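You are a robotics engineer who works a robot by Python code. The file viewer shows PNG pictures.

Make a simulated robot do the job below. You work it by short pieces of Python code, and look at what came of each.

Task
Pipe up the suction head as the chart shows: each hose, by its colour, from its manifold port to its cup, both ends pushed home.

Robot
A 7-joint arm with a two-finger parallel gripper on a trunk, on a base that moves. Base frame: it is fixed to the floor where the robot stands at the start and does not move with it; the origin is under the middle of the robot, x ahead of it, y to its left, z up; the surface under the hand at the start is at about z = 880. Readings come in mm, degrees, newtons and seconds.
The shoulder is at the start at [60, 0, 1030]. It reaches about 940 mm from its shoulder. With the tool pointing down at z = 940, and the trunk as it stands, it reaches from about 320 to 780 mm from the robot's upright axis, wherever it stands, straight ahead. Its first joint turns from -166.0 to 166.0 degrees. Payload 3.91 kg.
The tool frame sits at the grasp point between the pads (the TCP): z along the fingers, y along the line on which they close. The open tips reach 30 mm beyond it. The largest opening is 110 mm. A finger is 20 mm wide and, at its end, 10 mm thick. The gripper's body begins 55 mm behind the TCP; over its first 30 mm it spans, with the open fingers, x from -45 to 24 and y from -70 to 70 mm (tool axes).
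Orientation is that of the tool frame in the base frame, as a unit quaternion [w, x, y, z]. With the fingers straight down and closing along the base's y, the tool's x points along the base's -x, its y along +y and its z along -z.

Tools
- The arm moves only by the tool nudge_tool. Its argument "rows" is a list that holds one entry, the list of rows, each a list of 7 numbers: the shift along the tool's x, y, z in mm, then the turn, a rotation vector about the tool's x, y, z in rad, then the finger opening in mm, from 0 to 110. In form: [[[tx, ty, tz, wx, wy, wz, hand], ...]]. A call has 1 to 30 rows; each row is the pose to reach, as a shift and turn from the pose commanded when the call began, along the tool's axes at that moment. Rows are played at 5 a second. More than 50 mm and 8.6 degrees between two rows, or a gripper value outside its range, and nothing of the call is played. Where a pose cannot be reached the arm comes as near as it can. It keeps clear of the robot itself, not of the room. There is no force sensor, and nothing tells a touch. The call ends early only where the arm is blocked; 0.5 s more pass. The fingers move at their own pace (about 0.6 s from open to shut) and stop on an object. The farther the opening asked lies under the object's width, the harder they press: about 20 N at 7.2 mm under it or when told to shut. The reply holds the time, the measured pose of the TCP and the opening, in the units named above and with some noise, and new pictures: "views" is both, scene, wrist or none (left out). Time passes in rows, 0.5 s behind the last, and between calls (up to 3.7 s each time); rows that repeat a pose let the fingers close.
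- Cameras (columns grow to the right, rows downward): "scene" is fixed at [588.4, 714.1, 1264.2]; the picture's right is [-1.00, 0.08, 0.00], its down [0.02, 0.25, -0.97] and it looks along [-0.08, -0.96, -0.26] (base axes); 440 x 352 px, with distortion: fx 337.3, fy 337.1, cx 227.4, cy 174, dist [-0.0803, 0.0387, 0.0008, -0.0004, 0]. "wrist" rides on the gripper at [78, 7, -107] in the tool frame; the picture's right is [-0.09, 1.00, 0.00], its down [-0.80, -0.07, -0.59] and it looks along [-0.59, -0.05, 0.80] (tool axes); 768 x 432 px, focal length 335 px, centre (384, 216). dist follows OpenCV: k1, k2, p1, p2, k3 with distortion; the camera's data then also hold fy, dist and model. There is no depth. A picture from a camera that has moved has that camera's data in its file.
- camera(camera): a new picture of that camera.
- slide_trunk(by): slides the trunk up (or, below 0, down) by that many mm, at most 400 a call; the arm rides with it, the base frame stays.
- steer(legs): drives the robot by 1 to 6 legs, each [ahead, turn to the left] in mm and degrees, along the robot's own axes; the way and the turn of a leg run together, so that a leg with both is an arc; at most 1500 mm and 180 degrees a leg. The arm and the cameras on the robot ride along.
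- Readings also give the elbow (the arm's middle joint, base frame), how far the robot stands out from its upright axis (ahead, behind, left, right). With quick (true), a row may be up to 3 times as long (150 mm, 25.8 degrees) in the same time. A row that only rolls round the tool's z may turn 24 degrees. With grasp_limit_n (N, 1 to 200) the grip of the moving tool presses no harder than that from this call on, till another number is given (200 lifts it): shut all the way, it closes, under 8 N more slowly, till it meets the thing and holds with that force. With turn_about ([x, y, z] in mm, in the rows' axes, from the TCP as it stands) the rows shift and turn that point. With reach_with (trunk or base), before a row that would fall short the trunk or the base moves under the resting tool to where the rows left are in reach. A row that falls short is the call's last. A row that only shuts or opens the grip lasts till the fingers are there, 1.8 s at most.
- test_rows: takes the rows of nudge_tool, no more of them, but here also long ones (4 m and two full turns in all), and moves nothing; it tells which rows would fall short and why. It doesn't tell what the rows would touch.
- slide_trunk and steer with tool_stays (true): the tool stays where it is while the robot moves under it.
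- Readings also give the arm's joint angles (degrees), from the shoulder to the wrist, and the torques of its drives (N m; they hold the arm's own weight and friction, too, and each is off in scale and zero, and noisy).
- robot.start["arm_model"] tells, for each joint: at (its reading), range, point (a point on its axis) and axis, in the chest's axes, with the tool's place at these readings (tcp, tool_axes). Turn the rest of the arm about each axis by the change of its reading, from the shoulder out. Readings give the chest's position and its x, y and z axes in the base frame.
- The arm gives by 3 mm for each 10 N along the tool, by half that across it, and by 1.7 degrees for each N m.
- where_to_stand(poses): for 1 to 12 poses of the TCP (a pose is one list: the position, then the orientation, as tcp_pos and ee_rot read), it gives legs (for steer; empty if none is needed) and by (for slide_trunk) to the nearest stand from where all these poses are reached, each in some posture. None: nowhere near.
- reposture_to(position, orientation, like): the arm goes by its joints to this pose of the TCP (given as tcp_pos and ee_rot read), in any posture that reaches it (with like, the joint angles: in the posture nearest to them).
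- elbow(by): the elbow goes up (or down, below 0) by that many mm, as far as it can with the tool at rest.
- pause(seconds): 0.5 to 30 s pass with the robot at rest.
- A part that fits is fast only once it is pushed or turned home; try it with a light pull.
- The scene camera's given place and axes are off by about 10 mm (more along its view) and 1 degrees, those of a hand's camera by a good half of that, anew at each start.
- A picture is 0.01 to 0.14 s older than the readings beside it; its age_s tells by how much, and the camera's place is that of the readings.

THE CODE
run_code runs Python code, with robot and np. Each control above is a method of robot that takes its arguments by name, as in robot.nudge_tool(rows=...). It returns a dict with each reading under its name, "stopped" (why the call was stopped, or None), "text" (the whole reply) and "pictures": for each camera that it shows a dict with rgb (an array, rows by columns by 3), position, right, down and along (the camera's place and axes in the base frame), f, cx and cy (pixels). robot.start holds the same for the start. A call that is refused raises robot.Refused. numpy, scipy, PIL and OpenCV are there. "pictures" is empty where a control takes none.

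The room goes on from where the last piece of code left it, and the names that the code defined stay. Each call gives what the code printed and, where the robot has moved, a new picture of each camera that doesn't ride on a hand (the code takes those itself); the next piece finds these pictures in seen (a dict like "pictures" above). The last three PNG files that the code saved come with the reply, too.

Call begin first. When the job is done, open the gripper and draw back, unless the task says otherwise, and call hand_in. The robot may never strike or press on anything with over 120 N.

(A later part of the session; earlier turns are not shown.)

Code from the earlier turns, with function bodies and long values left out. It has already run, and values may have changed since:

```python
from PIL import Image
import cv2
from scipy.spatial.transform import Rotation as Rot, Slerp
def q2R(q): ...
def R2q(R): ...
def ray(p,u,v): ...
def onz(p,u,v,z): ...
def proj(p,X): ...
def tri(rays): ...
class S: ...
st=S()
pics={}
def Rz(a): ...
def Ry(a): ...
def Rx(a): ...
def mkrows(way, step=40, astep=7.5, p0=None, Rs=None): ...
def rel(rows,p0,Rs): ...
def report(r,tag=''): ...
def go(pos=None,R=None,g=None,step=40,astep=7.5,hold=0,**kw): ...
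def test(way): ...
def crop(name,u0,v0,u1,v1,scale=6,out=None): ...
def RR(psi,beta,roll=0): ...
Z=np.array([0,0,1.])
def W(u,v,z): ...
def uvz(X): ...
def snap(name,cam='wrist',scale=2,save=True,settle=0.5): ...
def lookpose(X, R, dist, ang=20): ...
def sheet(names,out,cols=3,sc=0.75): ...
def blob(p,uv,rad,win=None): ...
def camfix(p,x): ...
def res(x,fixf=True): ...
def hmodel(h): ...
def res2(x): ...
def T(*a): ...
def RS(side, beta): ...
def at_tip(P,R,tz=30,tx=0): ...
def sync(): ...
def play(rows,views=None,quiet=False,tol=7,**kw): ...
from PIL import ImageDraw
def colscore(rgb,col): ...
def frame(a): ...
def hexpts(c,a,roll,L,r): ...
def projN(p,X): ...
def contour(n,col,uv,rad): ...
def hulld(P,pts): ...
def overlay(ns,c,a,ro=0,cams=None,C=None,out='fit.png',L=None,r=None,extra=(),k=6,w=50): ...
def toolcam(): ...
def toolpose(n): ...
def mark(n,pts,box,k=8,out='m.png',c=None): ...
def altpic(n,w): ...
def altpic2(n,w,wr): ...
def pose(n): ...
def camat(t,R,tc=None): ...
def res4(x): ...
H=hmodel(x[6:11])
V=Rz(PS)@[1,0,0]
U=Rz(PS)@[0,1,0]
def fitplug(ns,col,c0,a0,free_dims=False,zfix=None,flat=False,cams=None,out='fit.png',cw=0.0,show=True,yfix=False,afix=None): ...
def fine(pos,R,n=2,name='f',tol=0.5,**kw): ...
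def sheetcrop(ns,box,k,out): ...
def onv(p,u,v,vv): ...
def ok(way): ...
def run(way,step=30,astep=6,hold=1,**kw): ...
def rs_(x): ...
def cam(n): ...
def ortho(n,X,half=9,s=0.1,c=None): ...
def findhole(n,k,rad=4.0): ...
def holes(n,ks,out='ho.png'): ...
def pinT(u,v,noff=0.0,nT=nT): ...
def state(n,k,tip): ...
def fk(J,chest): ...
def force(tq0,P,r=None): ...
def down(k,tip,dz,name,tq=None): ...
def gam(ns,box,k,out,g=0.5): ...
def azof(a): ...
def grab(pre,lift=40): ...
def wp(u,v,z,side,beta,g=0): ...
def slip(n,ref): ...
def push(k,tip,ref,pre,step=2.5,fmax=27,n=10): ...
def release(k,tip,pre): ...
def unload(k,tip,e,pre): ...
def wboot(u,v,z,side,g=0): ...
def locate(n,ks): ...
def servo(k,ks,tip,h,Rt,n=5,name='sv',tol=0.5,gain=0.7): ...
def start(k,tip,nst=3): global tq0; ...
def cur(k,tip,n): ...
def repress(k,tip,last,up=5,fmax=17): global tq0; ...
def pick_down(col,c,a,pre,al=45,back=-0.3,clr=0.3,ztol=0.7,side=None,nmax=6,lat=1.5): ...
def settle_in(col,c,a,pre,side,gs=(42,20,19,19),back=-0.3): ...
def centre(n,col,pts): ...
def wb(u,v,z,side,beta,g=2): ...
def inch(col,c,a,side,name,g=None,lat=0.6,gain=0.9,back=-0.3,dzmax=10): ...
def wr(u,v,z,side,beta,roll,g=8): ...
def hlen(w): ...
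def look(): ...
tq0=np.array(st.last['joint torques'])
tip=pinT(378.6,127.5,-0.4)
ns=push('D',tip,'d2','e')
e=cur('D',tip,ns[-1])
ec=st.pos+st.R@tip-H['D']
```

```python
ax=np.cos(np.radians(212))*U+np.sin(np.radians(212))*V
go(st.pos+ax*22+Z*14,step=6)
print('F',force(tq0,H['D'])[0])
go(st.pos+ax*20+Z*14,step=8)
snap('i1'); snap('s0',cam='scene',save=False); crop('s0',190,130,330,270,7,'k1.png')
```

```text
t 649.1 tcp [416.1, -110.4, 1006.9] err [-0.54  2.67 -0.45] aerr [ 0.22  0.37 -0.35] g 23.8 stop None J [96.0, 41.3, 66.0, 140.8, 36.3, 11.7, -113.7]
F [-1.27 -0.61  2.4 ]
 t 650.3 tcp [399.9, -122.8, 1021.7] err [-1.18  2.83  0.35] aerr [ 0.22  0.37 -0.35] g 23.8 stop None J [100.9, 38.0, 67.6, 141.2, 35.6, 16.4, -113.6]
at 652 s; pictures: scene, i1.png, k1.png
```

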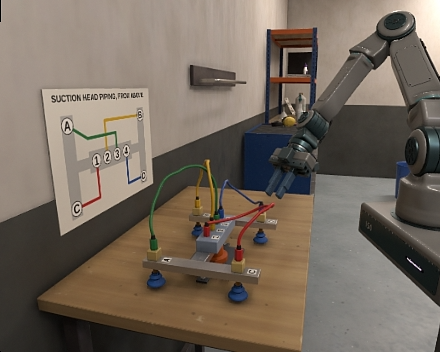

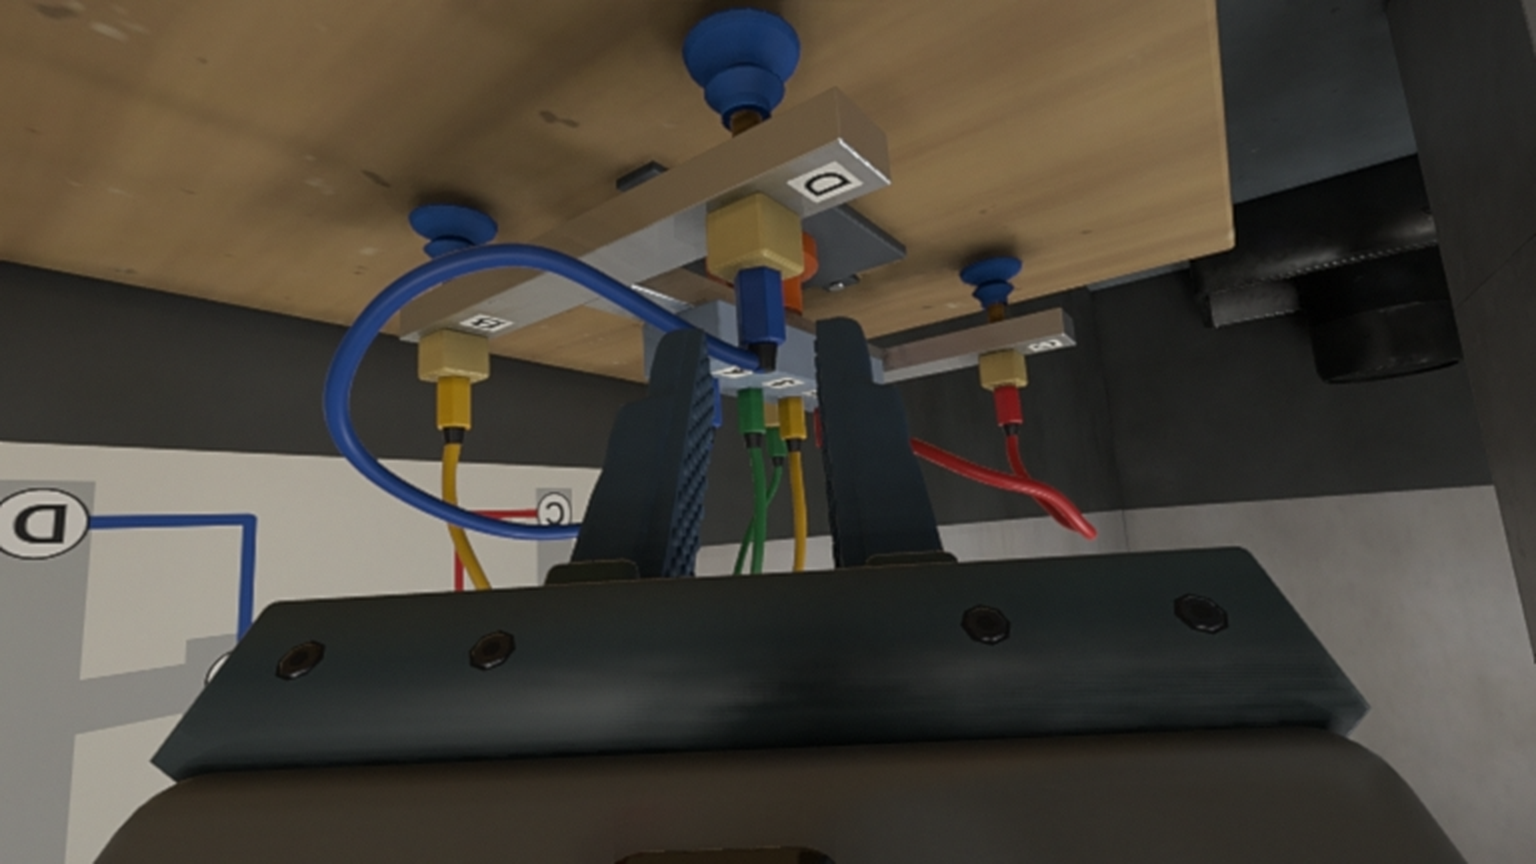

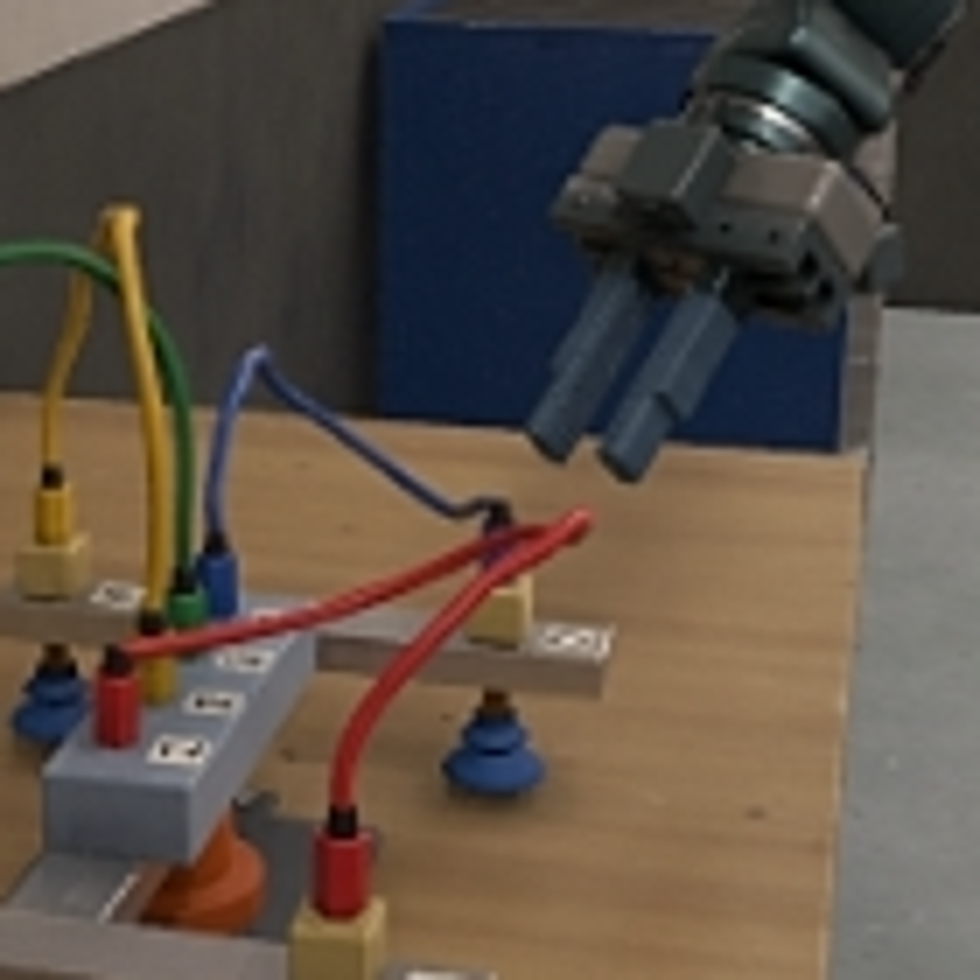

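```python
run([wp(-165,-108,998,205,58,8),wp(-160,-104,995,205,70,8)],step=10,astep=4)
snap('i2'); print(uvz(cam('i2')['position']))
def tiles(n,ks,out='k1.png',mm=22,px=360,gamma=0.7):
    p=cam(n); T=[]
    for k in ks:
        c=H[k]+[0,0,8]; x,y=proj(p,c); s=p['f']/((c-p['position'])@p['along']); r=mm*s
        M=np.array([[px/(2*r),0,px/2-x*px/(2*r)],[0,px/(2*r),px/2-y*px/(2*r)]])
        im=cv2.warpAffine(p['rgb'],M,(px,px),flags=cv2.INTER_CUBIC); im=(255*(im/255.)**gamma).astype(np.uint8)[::-1,::-1]
        im=Image.fromarray(np.ascontiguousarray(im)); ImageDraw.Draw(im).text((5,5),'%s %.1f px/mm'%(k,s),fill=(255,255,255)); T.append(im)
    S_=Image.new('RGB',(px*min(4,len(T)),px*((len(T)+3)//4)))
    for i,t in enumerate(T): S_.paste(t,(px*(i%4),px*(i//4)))
    S_.save(out)
import cv2
tiles('i2',['p1','p2','p3','p4','A','B','C','D'])
```

```text
t 653.3 tcp [401.1, -131.6, 1006.6] err [0.1  0.96 1.34] aerr [0.04 0.29 0.07] g 7.4 stop None J [107.4, 65.0, 65.0, 136.1, 30.2, 25.3, -129.7]
[-296.02 -178.29  968.28]
Traceback (most recent call last):
  File "code123", line 14, in <module>
    tiles('i2',['p1','p2','p3','p4','A','B','C','D'])
    ~~~~~^^^^^^^^^^^^^^^^^^^^^^^^^^^^^^^^^^^^^^^^^^^^
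  File "code123", line 8, in tiles
    im=cv2.warpAffine(p['rgb'],M,(px,px),flags=cv2.INTER_CUBIC); im=(255*(im/255.)**gamma).astype(np.uint8)[::-1,::-1]
                      ~^^^^^^^
KeyError: 'rgb'
at 654 s; pictures: scene, i2.png
```

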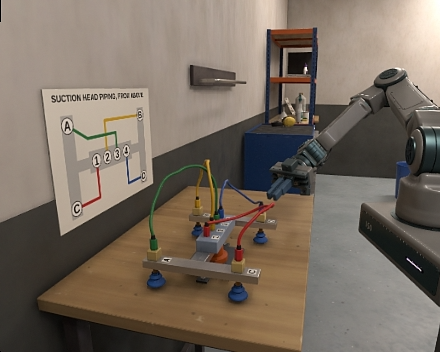

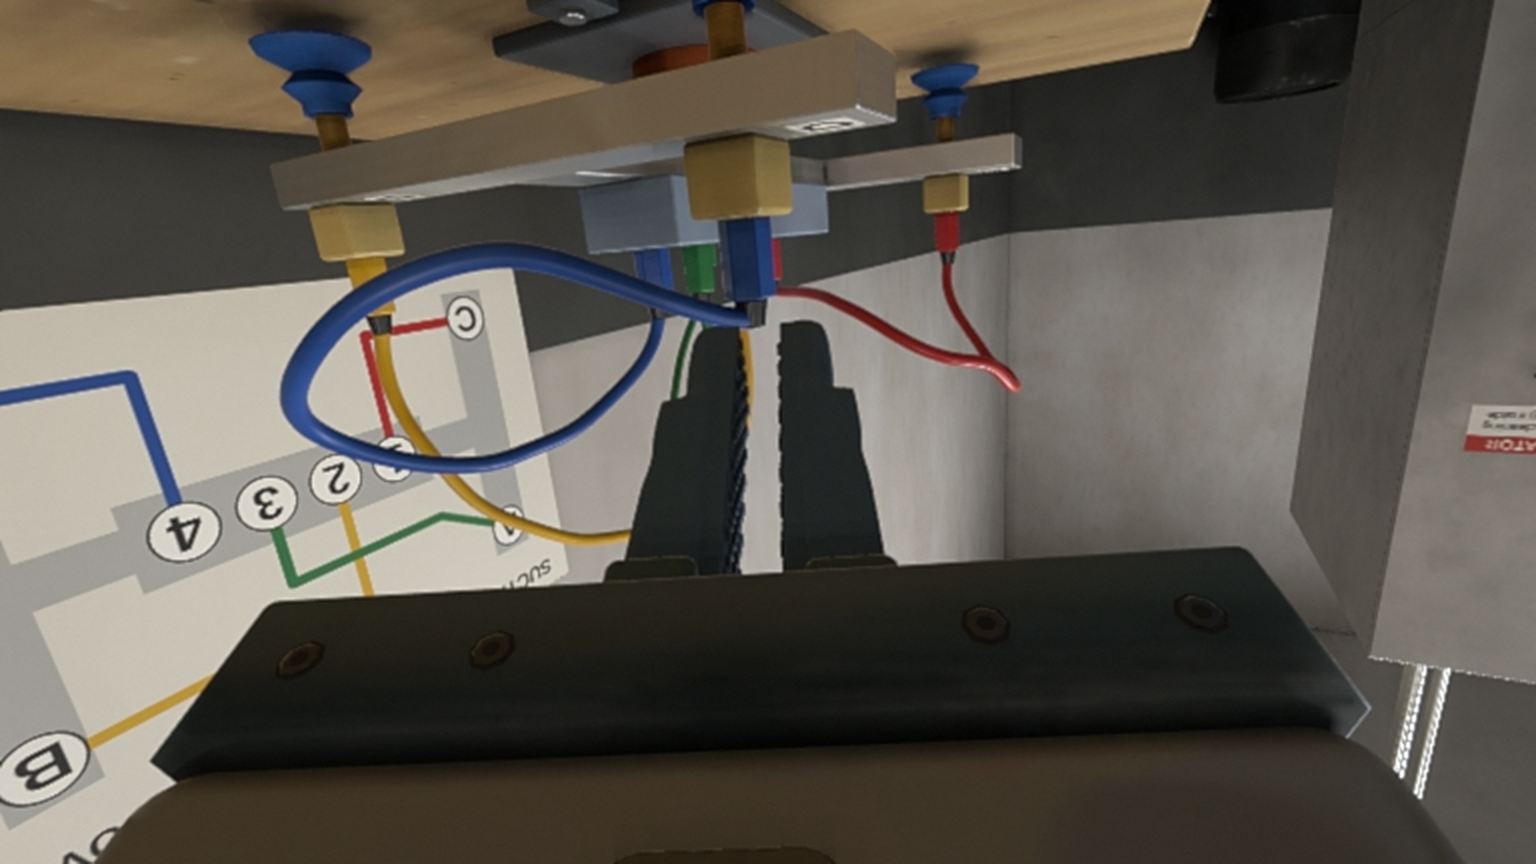

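```python
print(uvz(np.array(st.last['elbow'])))
```

```text
[-524.23 -437.01 1277.4 ]
at 654 s; pictures: none, as the robot has not moved
```

```python
def tiles(items,out='k1.png',mm=22,px=360,gamma=0.7):
    T=[]
    for n,k in items:
        p=cam(n); c=H[k]+[0,0,8]; x,y=proj(p,c); s=p['f']/((c-p['position'])@p['along']); r=mm*s
        M=np.array([[px/(2*r),0,px/2-x*px/(2*r)],[0,px/(2*r),px/2-y*px/(2*r)]])
        im=cv2.warpAffine(np.ascontiguousarray(pics[n]['rgb']),M,(px,px),flags=cv2.INTER_CUBIC); im=(255*(im/255.)**gamma).astype(np.uint8)[::-1,::-1]
        im=Image.fromarray(np.ascontiguousarray(im)); ImageDraw.Draw(im).text((5,5),'%s %s %.1f px/mm'%(n,k,s),fill=(255,255,255)); T.append(im)
    S_=Image.new('RGB',(px*min(4,len(T)),px*((len(T)+3)//4)))
    for i,t in enumerate(T): S_.paste(t,(px*(i%4),px*(i//4)))
    S_.save(out)
tiles([('i2',k) for k in ['p1','p2','p3','p4','A','B','C','D']])
```

```text
at 654 s; pictures: k1.png
```

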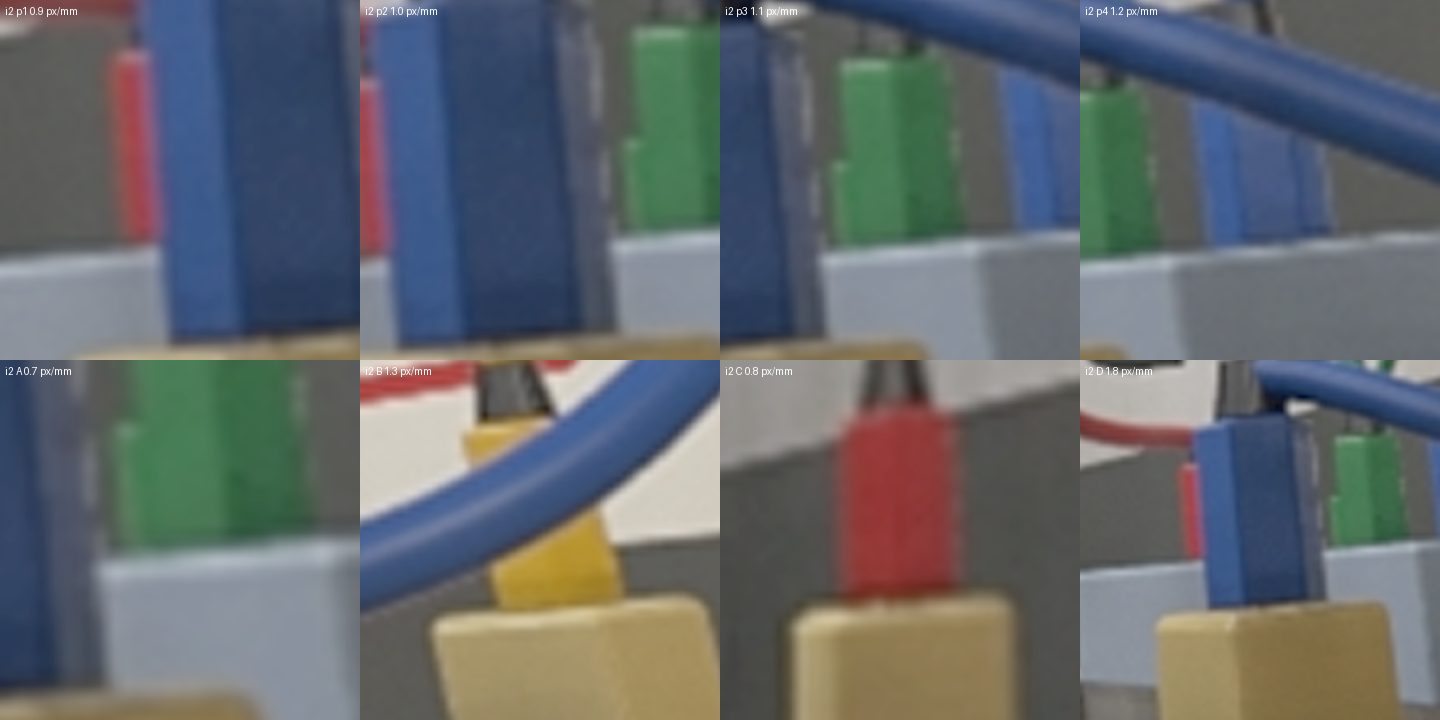

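```python
run([wp(-180,-114,1030,205,55,8),wp(-230,-110,1130,215,20,8),wp(-230,-110,1200,230,0,8)],step=25,astep=6)
print(uvz(np.array(st.last['elbow'])))
def repo(w,like):
    q=Rot.from_matrix(w[1]).as_quat(); q=[q[3],q[0],q[1],q[2]]
    r=robot.reposture_to(position=list(map(float,w[0])),orientation=list(map(float,q)),like=like); st.last=r; sync()
    print(r['joint angles'],uvz(np.array(r['elbow'])),r['stopped'])
run([wp(-60,-110,1230,275,0,8),wp(120,-90,1230,330,5,8)],step=35,astep=7)
print(uvz(np.array(st.last['elbow'])))
```

```text
t 657.2 tcp [392.9, -175.1, 1229.7] err [ 0.85  1.4  -0.3 ] aerr [0.11 0.02 0.07] g 7.4 stop None J [121.7, -15.9, 81.1, 109.3, 16.5, 74.1, -66.6]
[ -84.63 -419.2  1499.1 ]
 t 660.9 tcp [524.7, 152.3, 1259.3] err [-0.22  2.02 -0.59] aerr [ 0.03  0.07 -0.11] g 7.4 stop None J [110.8, -55.0, 76.5, 83.7, 51.3, 101.9, 54.8]
[ 132.21 -434.14 1354.1 ]
at 661 s; pictures: scene
```

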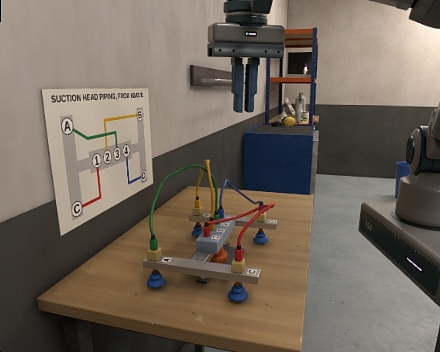

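```python
repo(wp(235,-70,1170,350,25,8),[-45,25,0,85,30,65,130])
print(st.last['text'])
for w in [wp(200,-45,995,350,70,8),wp(125,-85,975,355,45,24),wp(54,0,981,352,45,24)]: print(ok([w]))
snap('w0')
```

```text
[-45.5, 45.4, -28.3, 52.5, -1.4, 99.2, 121.5] [  87.98 -339.04 1371.8 ] None
time_s: 667.5
tcp_pos: [583.9, 263.1, 1197.0]
ee_rot: [0.14, 0.743, 0.634, -0.163]
gripper_width: 7.4
joint angles: [-45.4, 45.3, -28.3, 52.5, -1.3, 99.2, 121.4]
joint torques: [-0.18, -23.69, -1.9, -5.61, -0.42, 0.23, -0.06]
elbow: [279.6, 198.9, 1371.8]
trunk travel left (down, up): [-575.0, 35.0]
robot x, y, heading: [2.1, -4.7, -0.1]
stands out: [650.0, 250.0, 410.0, 258.0]
chest position: [0.2, 0.5, 1128.3]
chest axes: [[1.0, 0.0, -0.0001], [0.0, 1.0, -0.0002], [0.0001, 0.0002, 1.0]]
True
True
True
at 668 s; pictures: scene, w0.png
```

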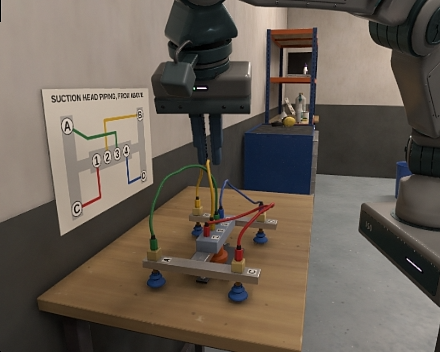

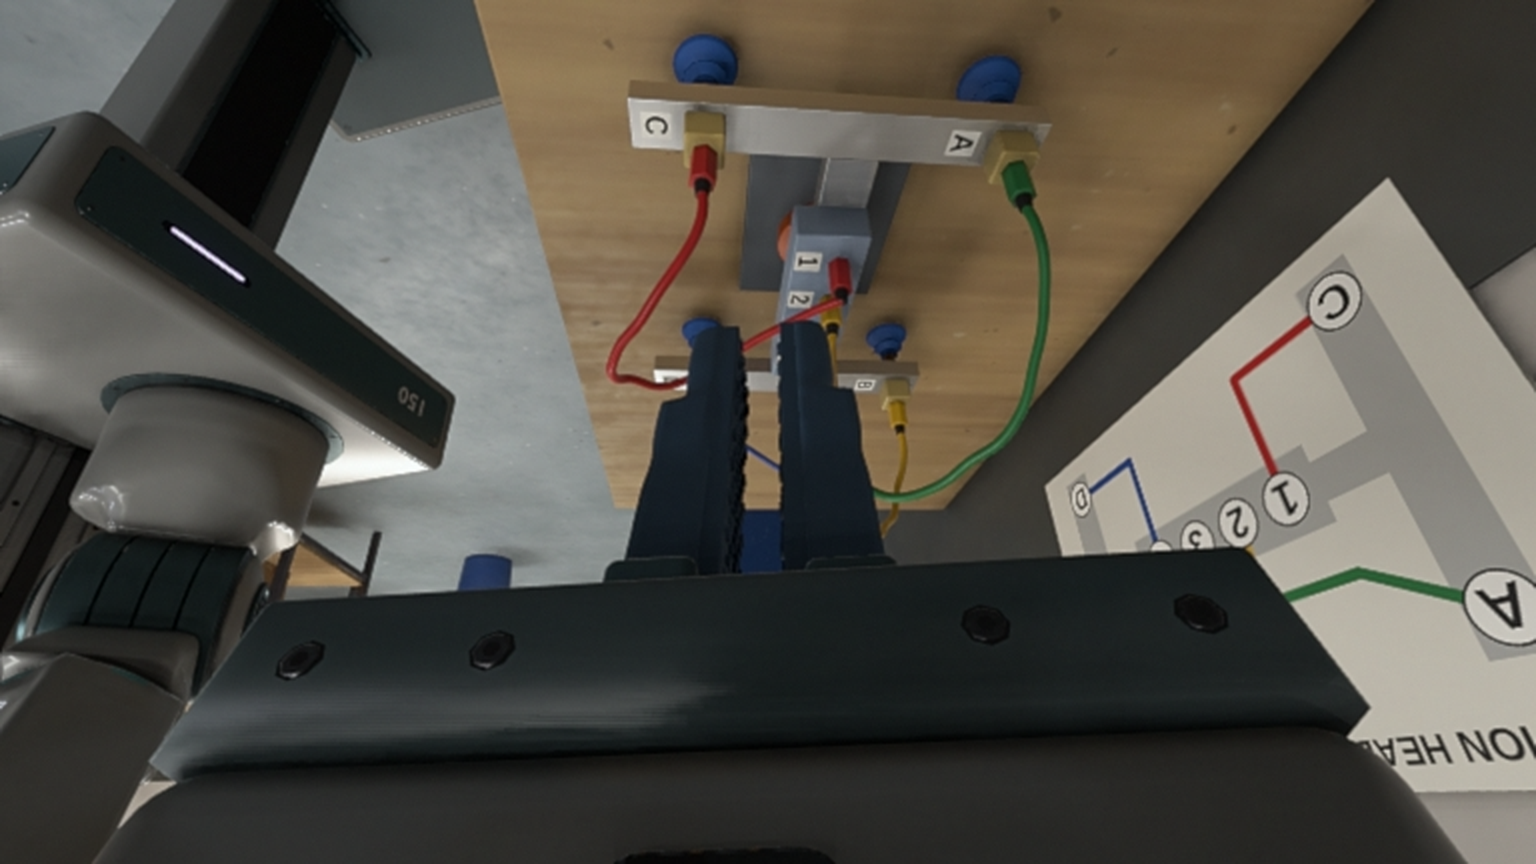

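```python
run([wp(190,-55,1060,342,50,8),wp(150,-40,1005,340,68,8),wp(105,-25,997,340,70,8)],step=20,astep=5)
snap('i3'); print(uvz(cam('i3')['position']), uvz(np.array(st.last['elbow'])))
tiles([('i3',k) for k in ['p1','p2','p3','p4','A','B','C','D']])
```

```text
t 670.9 tcp [580.4, 139.8, 1008.2] err [-1.09 -0.67  0.94] aerr [-0.3   0.24 -0.29] g 7.4 stop None J [-55.4, 65.5, -40.1, 77.1, -25.3, 81.7, 125.0]
[253.98 -70.37 969.07] [ 167.25 -364.36 1260.4 ]
at 671 s; pictures: scene, i3.png, k1.png
```

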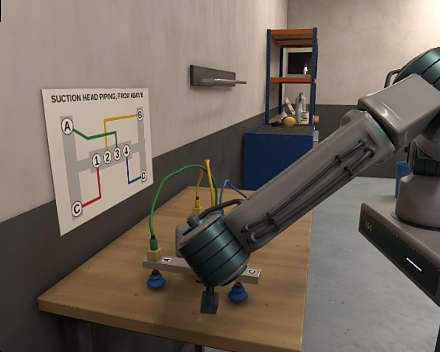

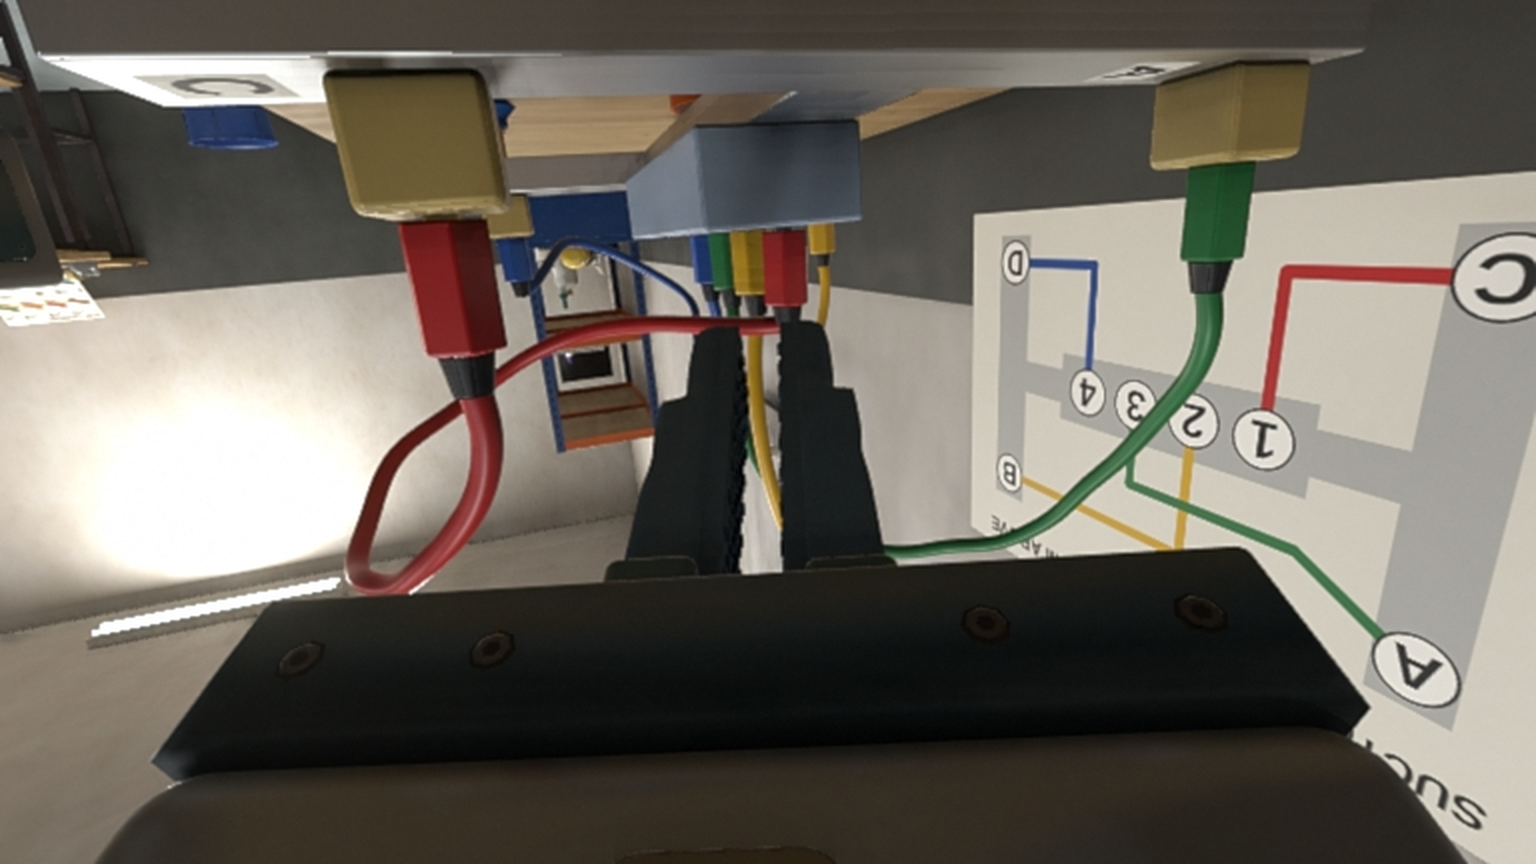

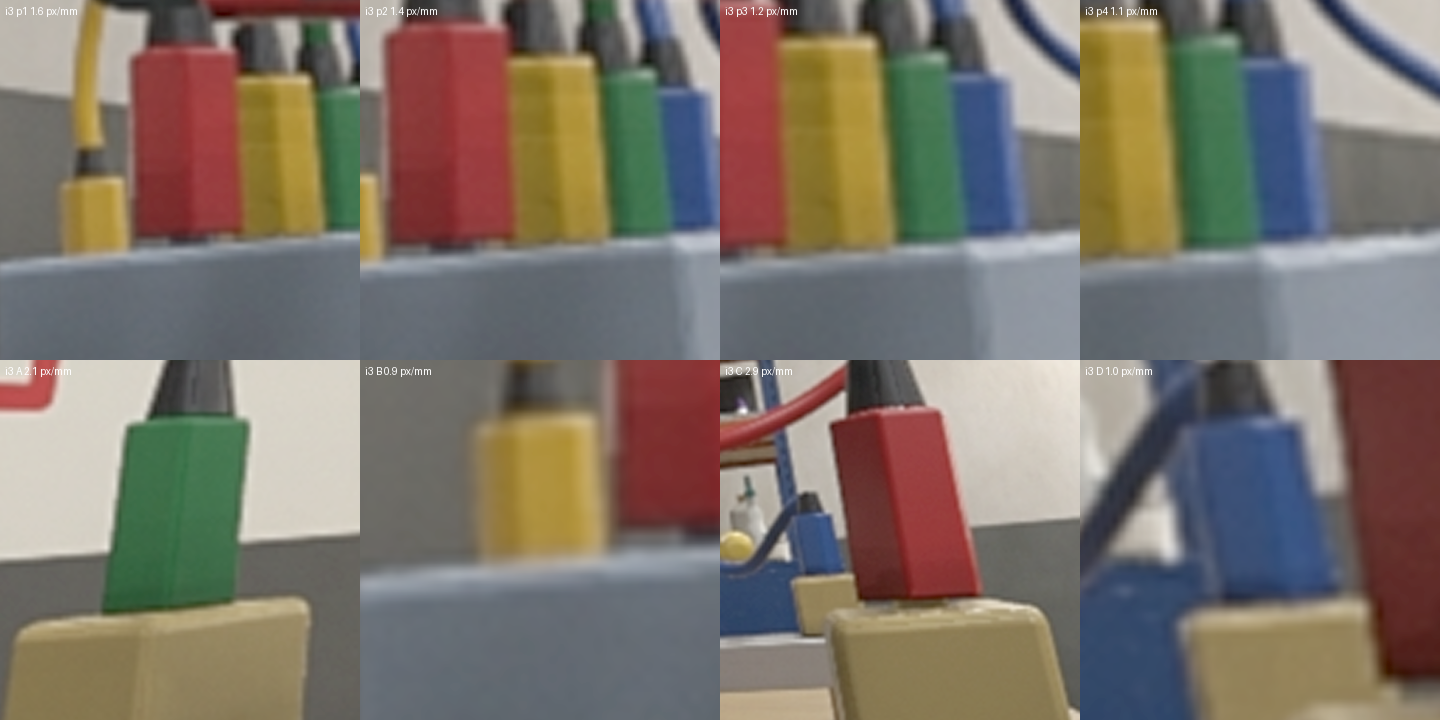

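```python
run([wp(115,-15,1012,348,58,26),wp(90,-5,1012,352,45,26),wp(70,-2.2,994,352,45,26)],step=10,astep=4)
snap('w0'); print(uvz(np.array(st.last['elbow'])))
c,a,ro=fitplug(['w0'],'red',H['p1']+[0,0,11.7],np.array([0.001,0,-1.]),cw=0.02)
t,R=pose('w0'); print('tips',uvz(t+R@[0,0,30]))
```

```text
t 674.0 tcp [595.1, 90.8, 1015.8] err [-1.02 -1.77  0.59] aerr [-0.26  0.07  0.18] g 25.6 stop None J [-43.8, 54.7, -36.0, 79.5, -11.4, 74.7, 121.3]
[ 111.05 -312.11 1325.4 ]
c [ 48.92  -0.52 978.38] a(uvz) [-0.073, 0.048, -0.996] az 146.7 el -85.0 roll 44 L 21.00 r 7.40 mad 0.17
tips [ 68.5   -3.43 994.84]
at 674 s; pictures: scene, w0.png, fit.png
```

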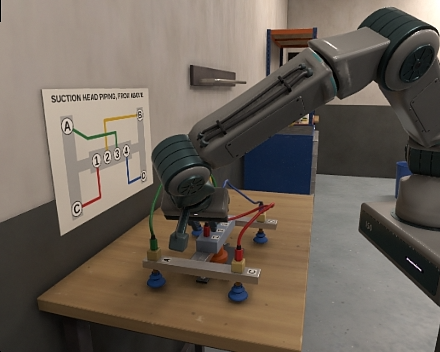

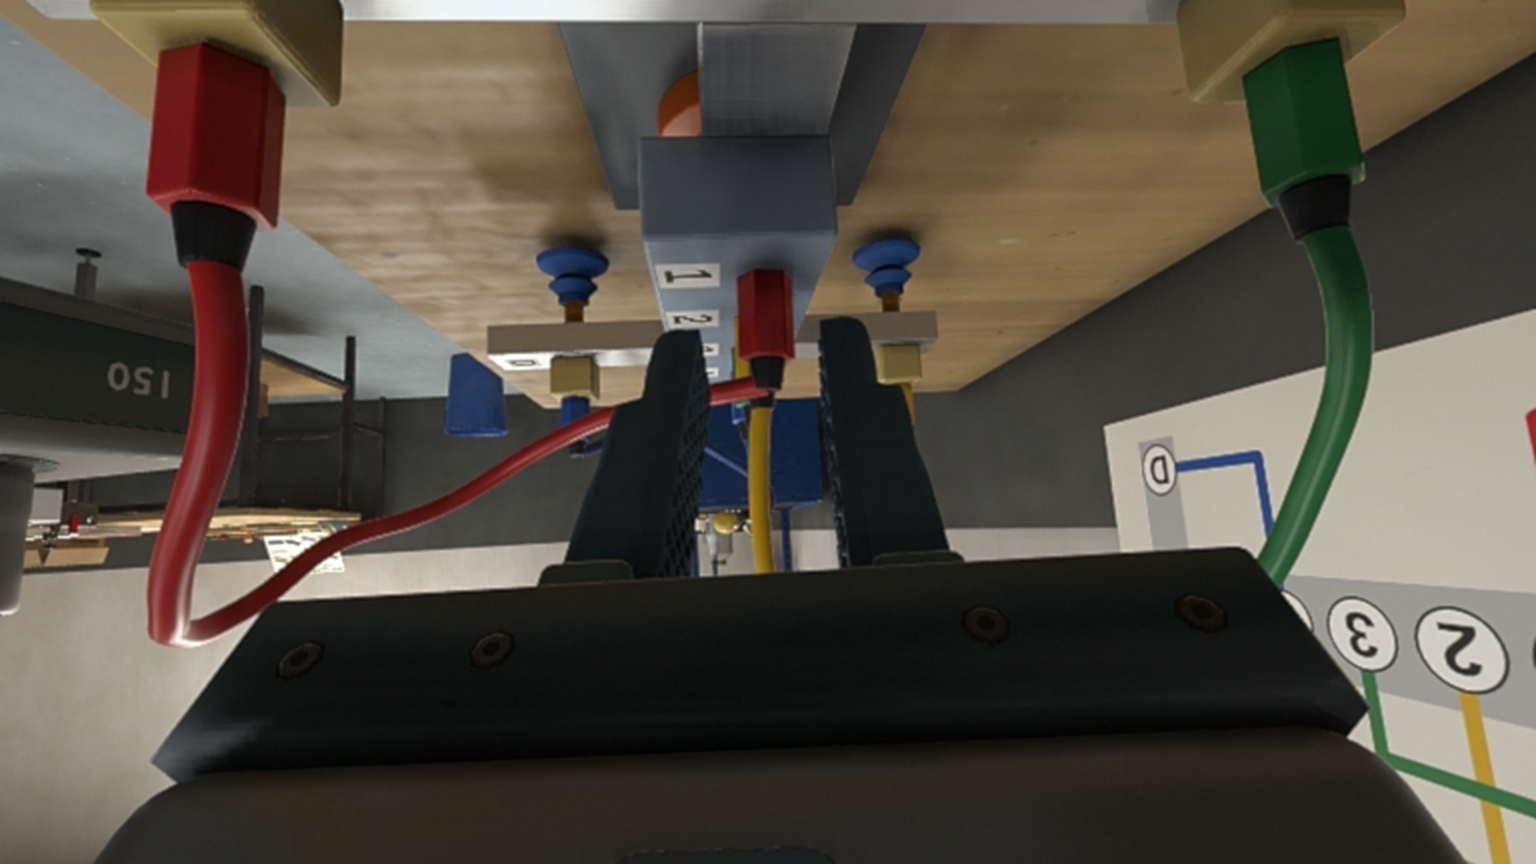

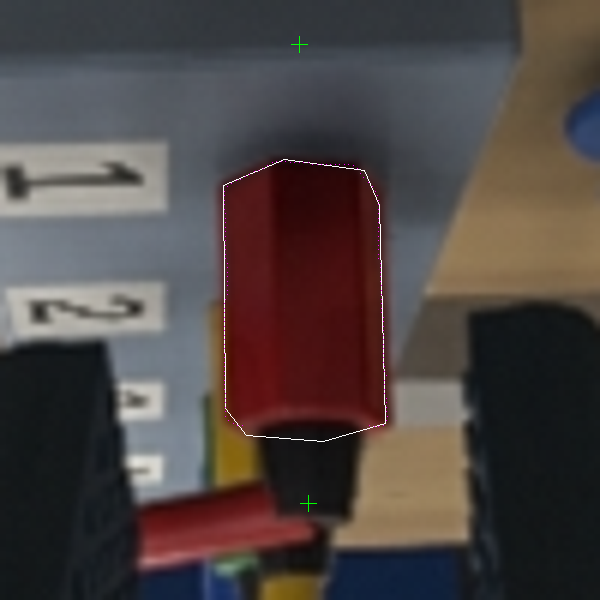

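```python
def tips_to(P,name,n=4,tol=0.8,gain=0.75):
    for i in range(n+1):
        snap(name,save=False); t,R=pose(name); e=P-(t+R@[0,0,30]); print('  err uvz',np.round([e@U,e@V,e[2]],2))
        if i==n or np.abs(e).max()<tol: break
        go(st.pos+e*(gain if np.linalg.norm(e)<4 else 0.92),step=4,quiet=True)
ax=np.cos(np.radians(352))*U+np.sin(np.radians(352))*V
tips_to(H['p1']+[0,0,12.2]-ax*0.6,'q0')
gam(['rgb','q0'],(325,110,445,250),6,'k1.png',0.7)
```

```text
err uvz [-15.25   3.5  -14.22]
  err uvz [-1.39 -0.73 -1.96]
  err uvz [-1.23  0.76  0.94]
  err uvz [-0.97 -0.64 -0.54]
  err uvz [-0.95 -0.62 -0.55]
at 679 s; pictures: scene, k1.png
```

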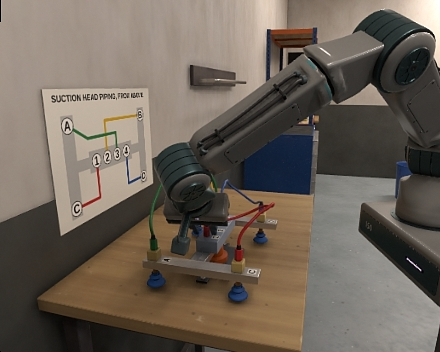

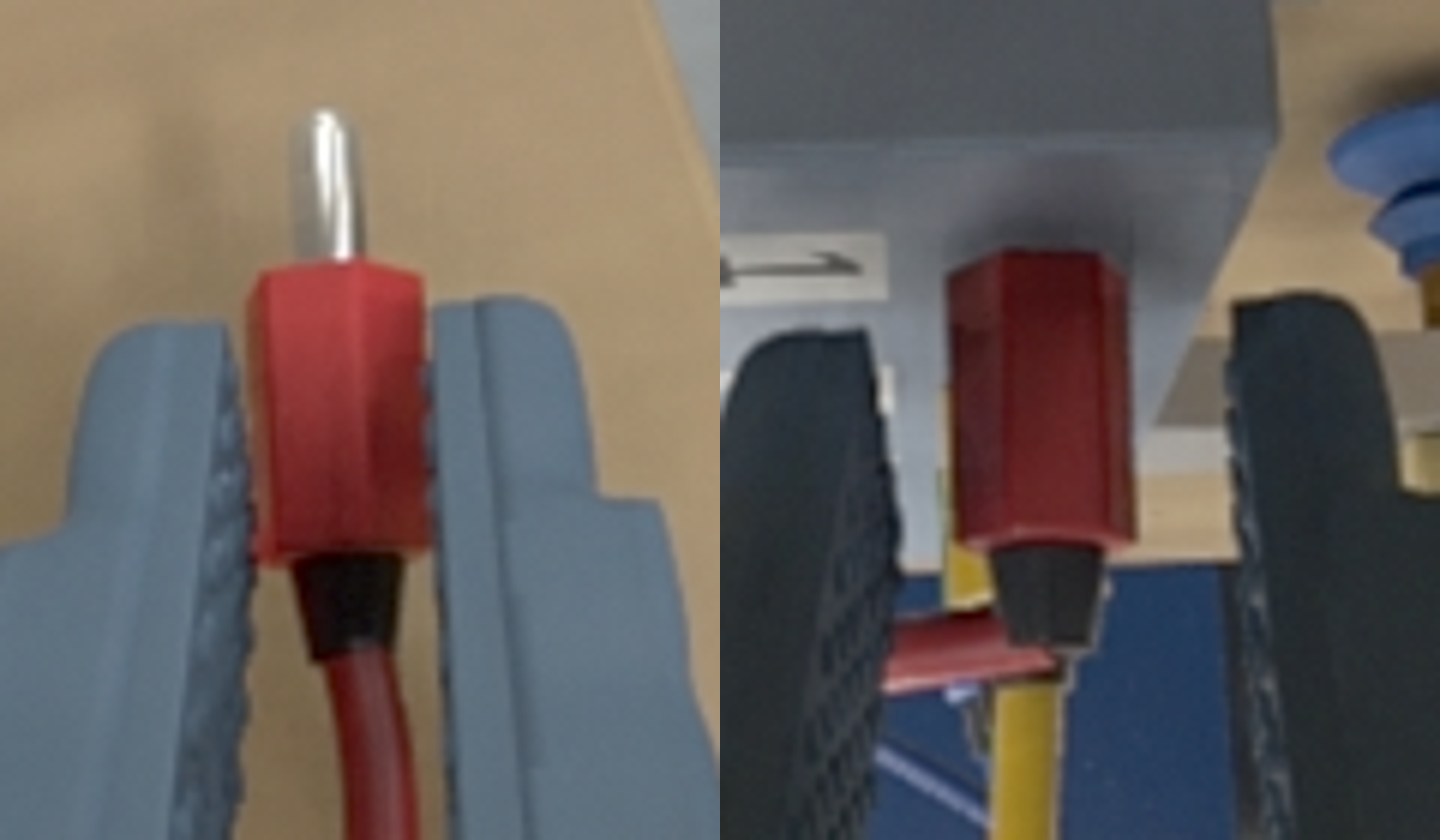

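```python
go(st.pos-1.2*V-1.2*U,quiet=True)
def press(k,pre,fmax=17,n=6):
    global tq0
    snap(pre+'0',save=False); tq0=np.array(st.last['joint torques'])
    go(g=17,hold=1,quiet=True); go(g=0,hold=3,quiet=True); snap(pre+'1',save=False)
    t,R=pose(pre+'1'); tp_=R.T@(H[k]-t); z0=st.pos[2]; print('closed F',force(tq0,H[k])[0]); ns=[pre+'1']
    for i in range(2,2+n):
        nm=pre+str(i); e,F=down(k,tp_,2,nm); ns.append(nm)
        if F[2]>fmax or np.hypot(F[0],F[1])>10 or e[2]<-4: break
    return tp_,ns,e
tp_,ns,e=press('p1','q')
gam([ns[0]]+ns[-3:],(345,120,415,240),6,'k1.png',0.7)
```

```text
closed F [-0.11  1.56  1.51]
q2 pin u -0.58 v 0.25 z 0.29 | cmd u -0.38 v 0.04 z -3.37 g 14.1 F [-0.46  3.22  5.58]
q3 pin u -1.69 v -0.32 z -0.24 | cmd u -0.38 v 0.04 z -5.37 g 14.1 F [-0.66  1.    8.83]
q4 pin u -0.81 v 0.90 z -2.00 | cmd u -0.38 v 0.04 z -7.37 g 14.1 F [-0.48  3.13 11.54]
q5 pin u -0.77 v 0.95 z -2.07 | cmd u -0.38 v 0.04 z -9.37 g 14.0 F [ 0.38  3.   15.16]
q6 pin u -1.01 v 1.19 z -2.01 | cmd u -0.38 v 0.04 z -11.37 g 14.0 F [ 0.12  2.91 22.38]
at 686 s; pictures: scene, k1.png
```

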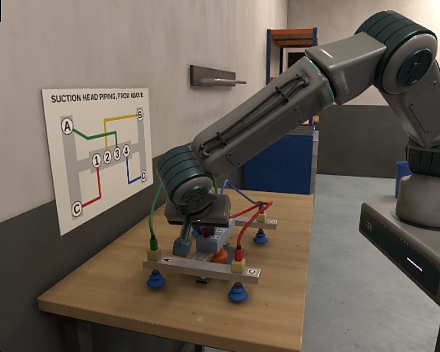

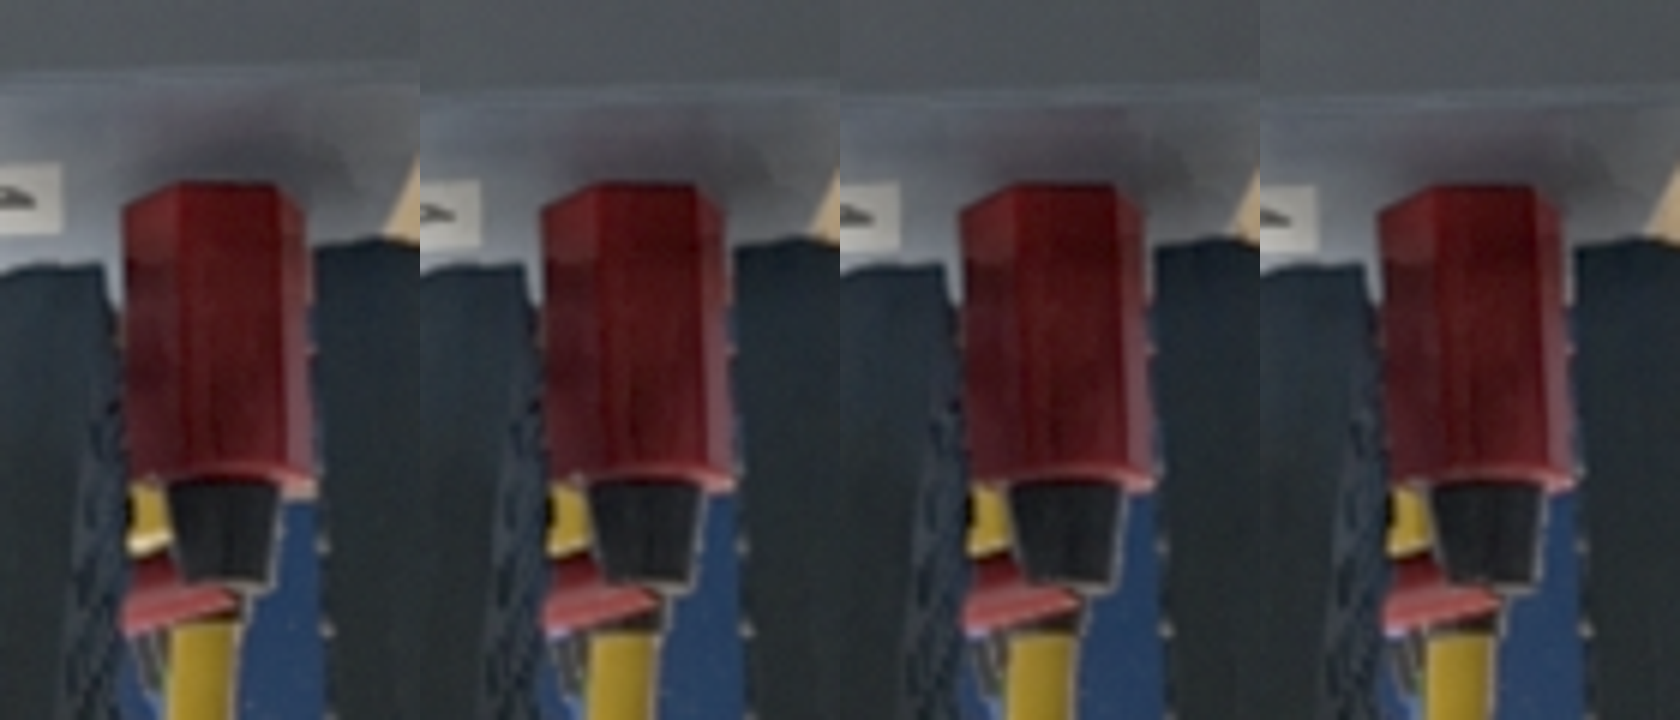

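```python
down('p1',tp_,-6.8,'qu'); go(g=26,hold=2,quiet=True)
go(st.pos+ax*20+Z*14,step=6); print(force(tq0,H['p1'])[0])
run([wp(120,-10,1015,352,45,26),wp(185,-40,1015,355,45,26),wp(180,-85,1000,360,45,26),wp(148,-85,988,360,45,26)],step=15,astep=4)
snap('w0'); print(uvz(np.array(st.last['elbow'])))
```

```text
qu pin u -1.25 v 1.76 z -1.80 | cmd u -0.38 v 0.04 z -4.57 g 14.0 F [1.05 3.11 5.51]
 t 689.4 tcp [594.1, 92.8, 1012.5] err [-1.49 -1.94  0.73] aerr [ 0.06 -0.11 -0.19] g 25.9 stop None J [-43.8, 55.0, -36.0, 79.3, -10.9, 74.5, 121.6]
[-0.02  0.36 -0.08]
 t 693.0 tcp [545.4, 190.0, 1007.7] err [-0.84 -2.59 -1.51] aerr [-0.    0.19 -0.03] g 25.9 stop None J [-50.8, 57.0, -34.3, 74.9, -4.1, 86.2, 132.4]
[ 137.7  -346.72 1309.9 ]
at 693 s; pictures: scene, w0.png
```

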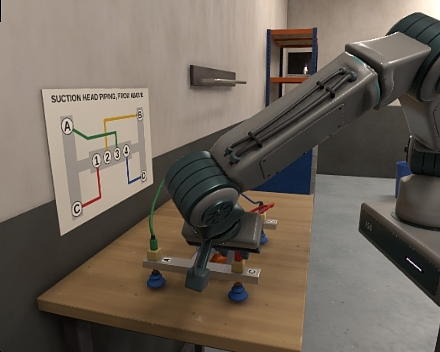

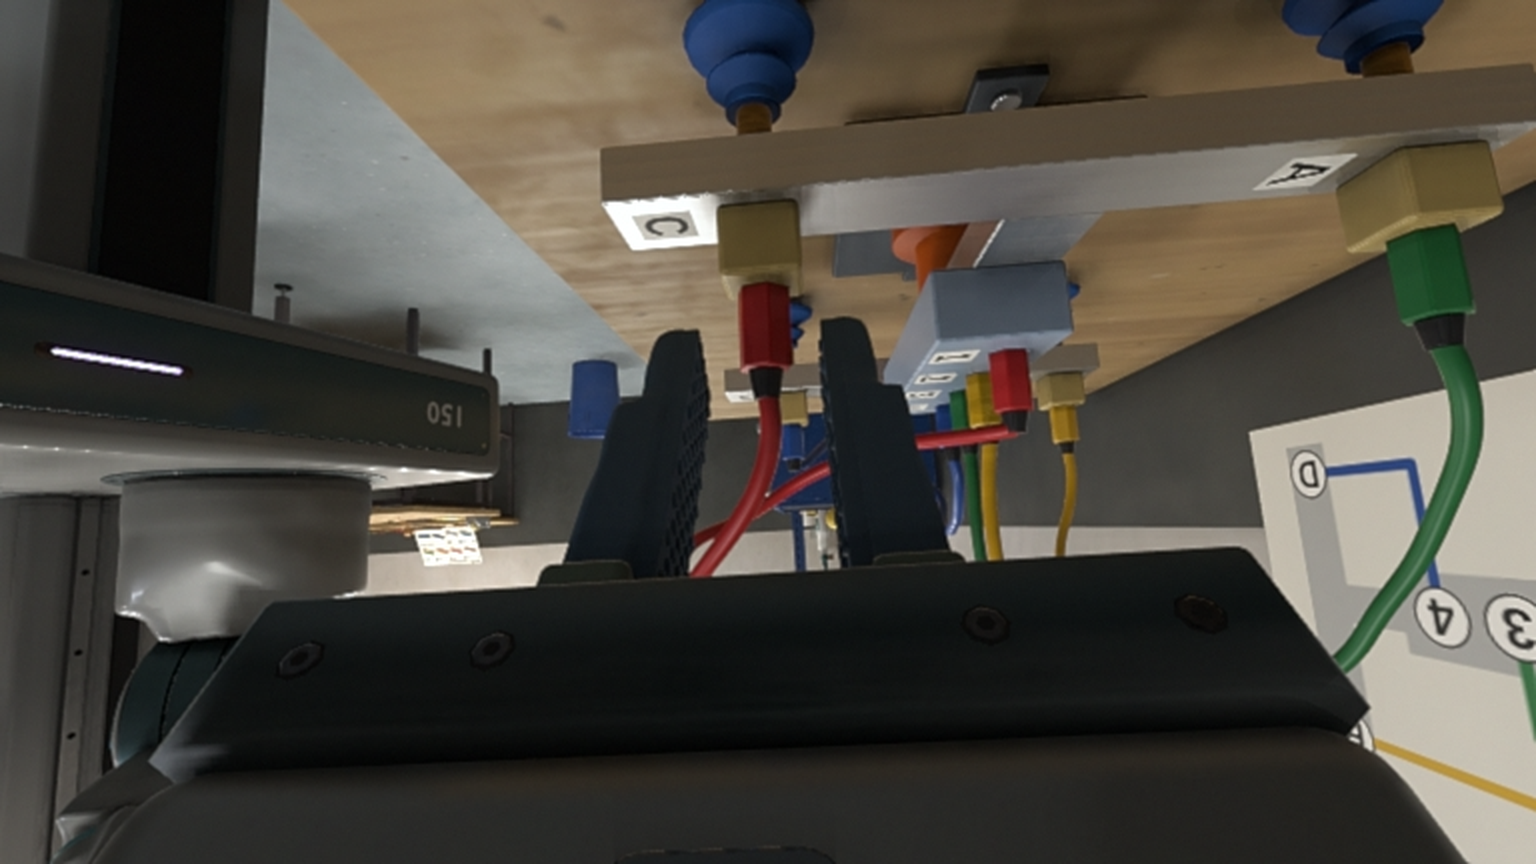

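```python
ax=U.copy()
tips_to(H['C']+[0,0,12.2]-ax*0.8,'q0')
gam(['rgb','q0'],(325,110,445,250),6,'k1.png',0.7)
```

```text
err uvz [-21.77  -0.01 -12.22]
  err uvz [-1.9   1.22 -3.3 ]
  err uvz [-0.86  0.84  0.03]
  err uvz [ 0.04 -0.4   0.14]
at 697 s; pictures: scene, k1.png
```

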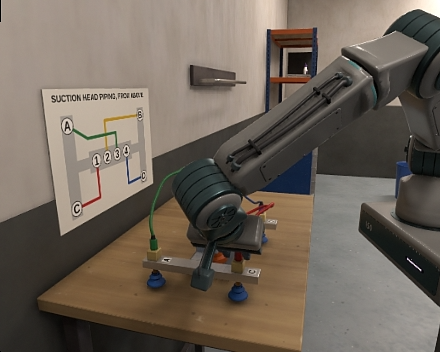

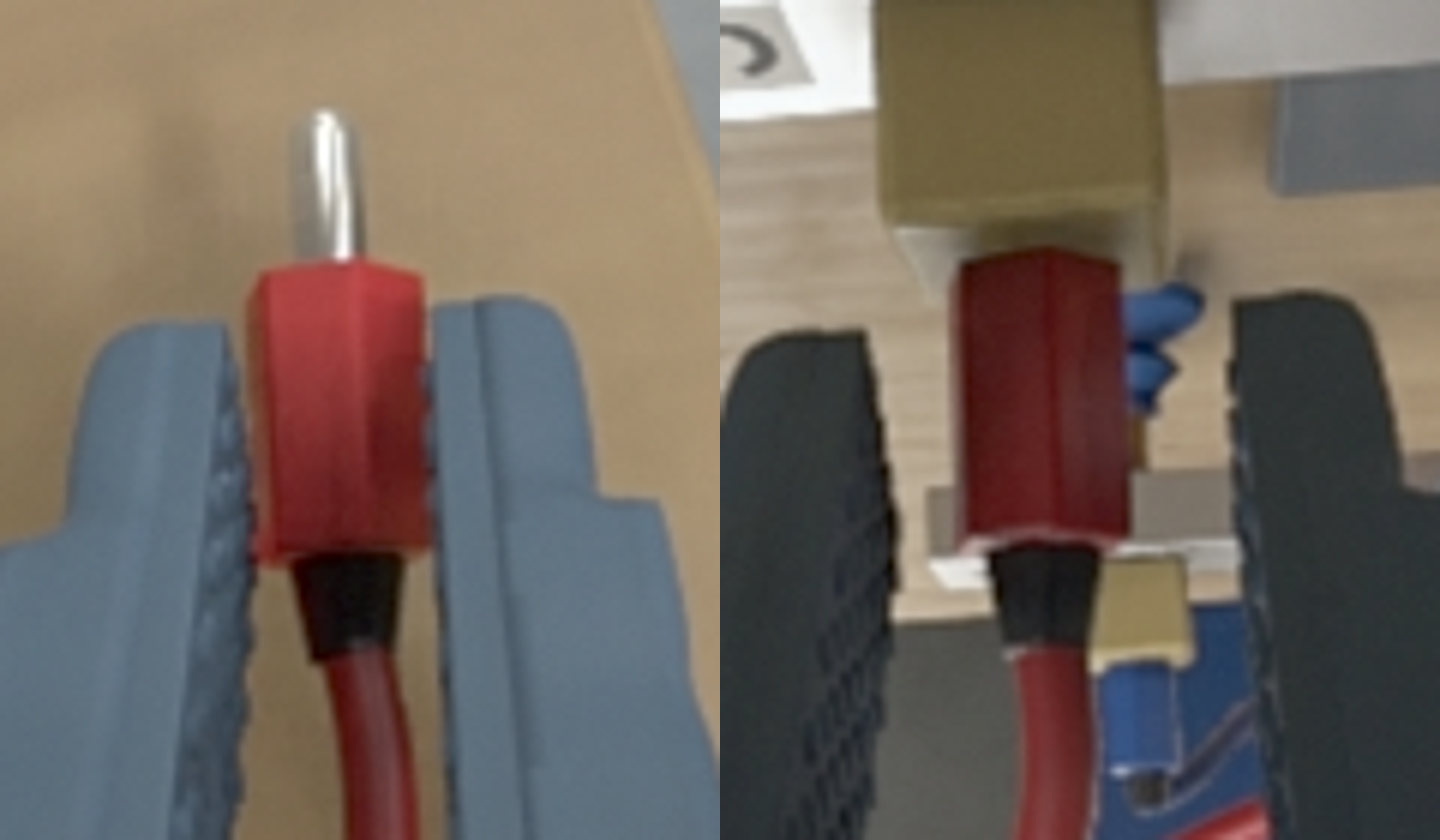

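```python
go(st.pos-1.2*V,quiet=True)
tp_,ns,e=press('C','q')
gam([ns[0]]+ns[-3:],(345,120,415,240),6,'k1.png',0.7)
```

```text
closed F [-0.51 -0.14  0.52]
q2 pin u 0.25 v 0.46 z -0.22 | cmd u 0.79 v 1.21 z -2.51 g 13.8 F [-1.34 -2.21  3.06]
q3 pin u -0.31 v -0.06 z -0.16 | cmd u 0.79 v 1.21 z -4.51 g 13.8 F [-1.64 -2.57  8.14]
q4 pin u -1.18 v 0.19 z -0.57 | cmd u 0.79 v 1.21 z -6.51 g 13.8 F [-1.56 -2.8  11.2 ]
q5 pin u -0.78 v 0.74 z -0.85 | cmd u 0.79 v 1.21 z -8.51 g 13.8 F [-1.87 -2.47 18.68]
at 704 s; pictures: scene, k1.png
```

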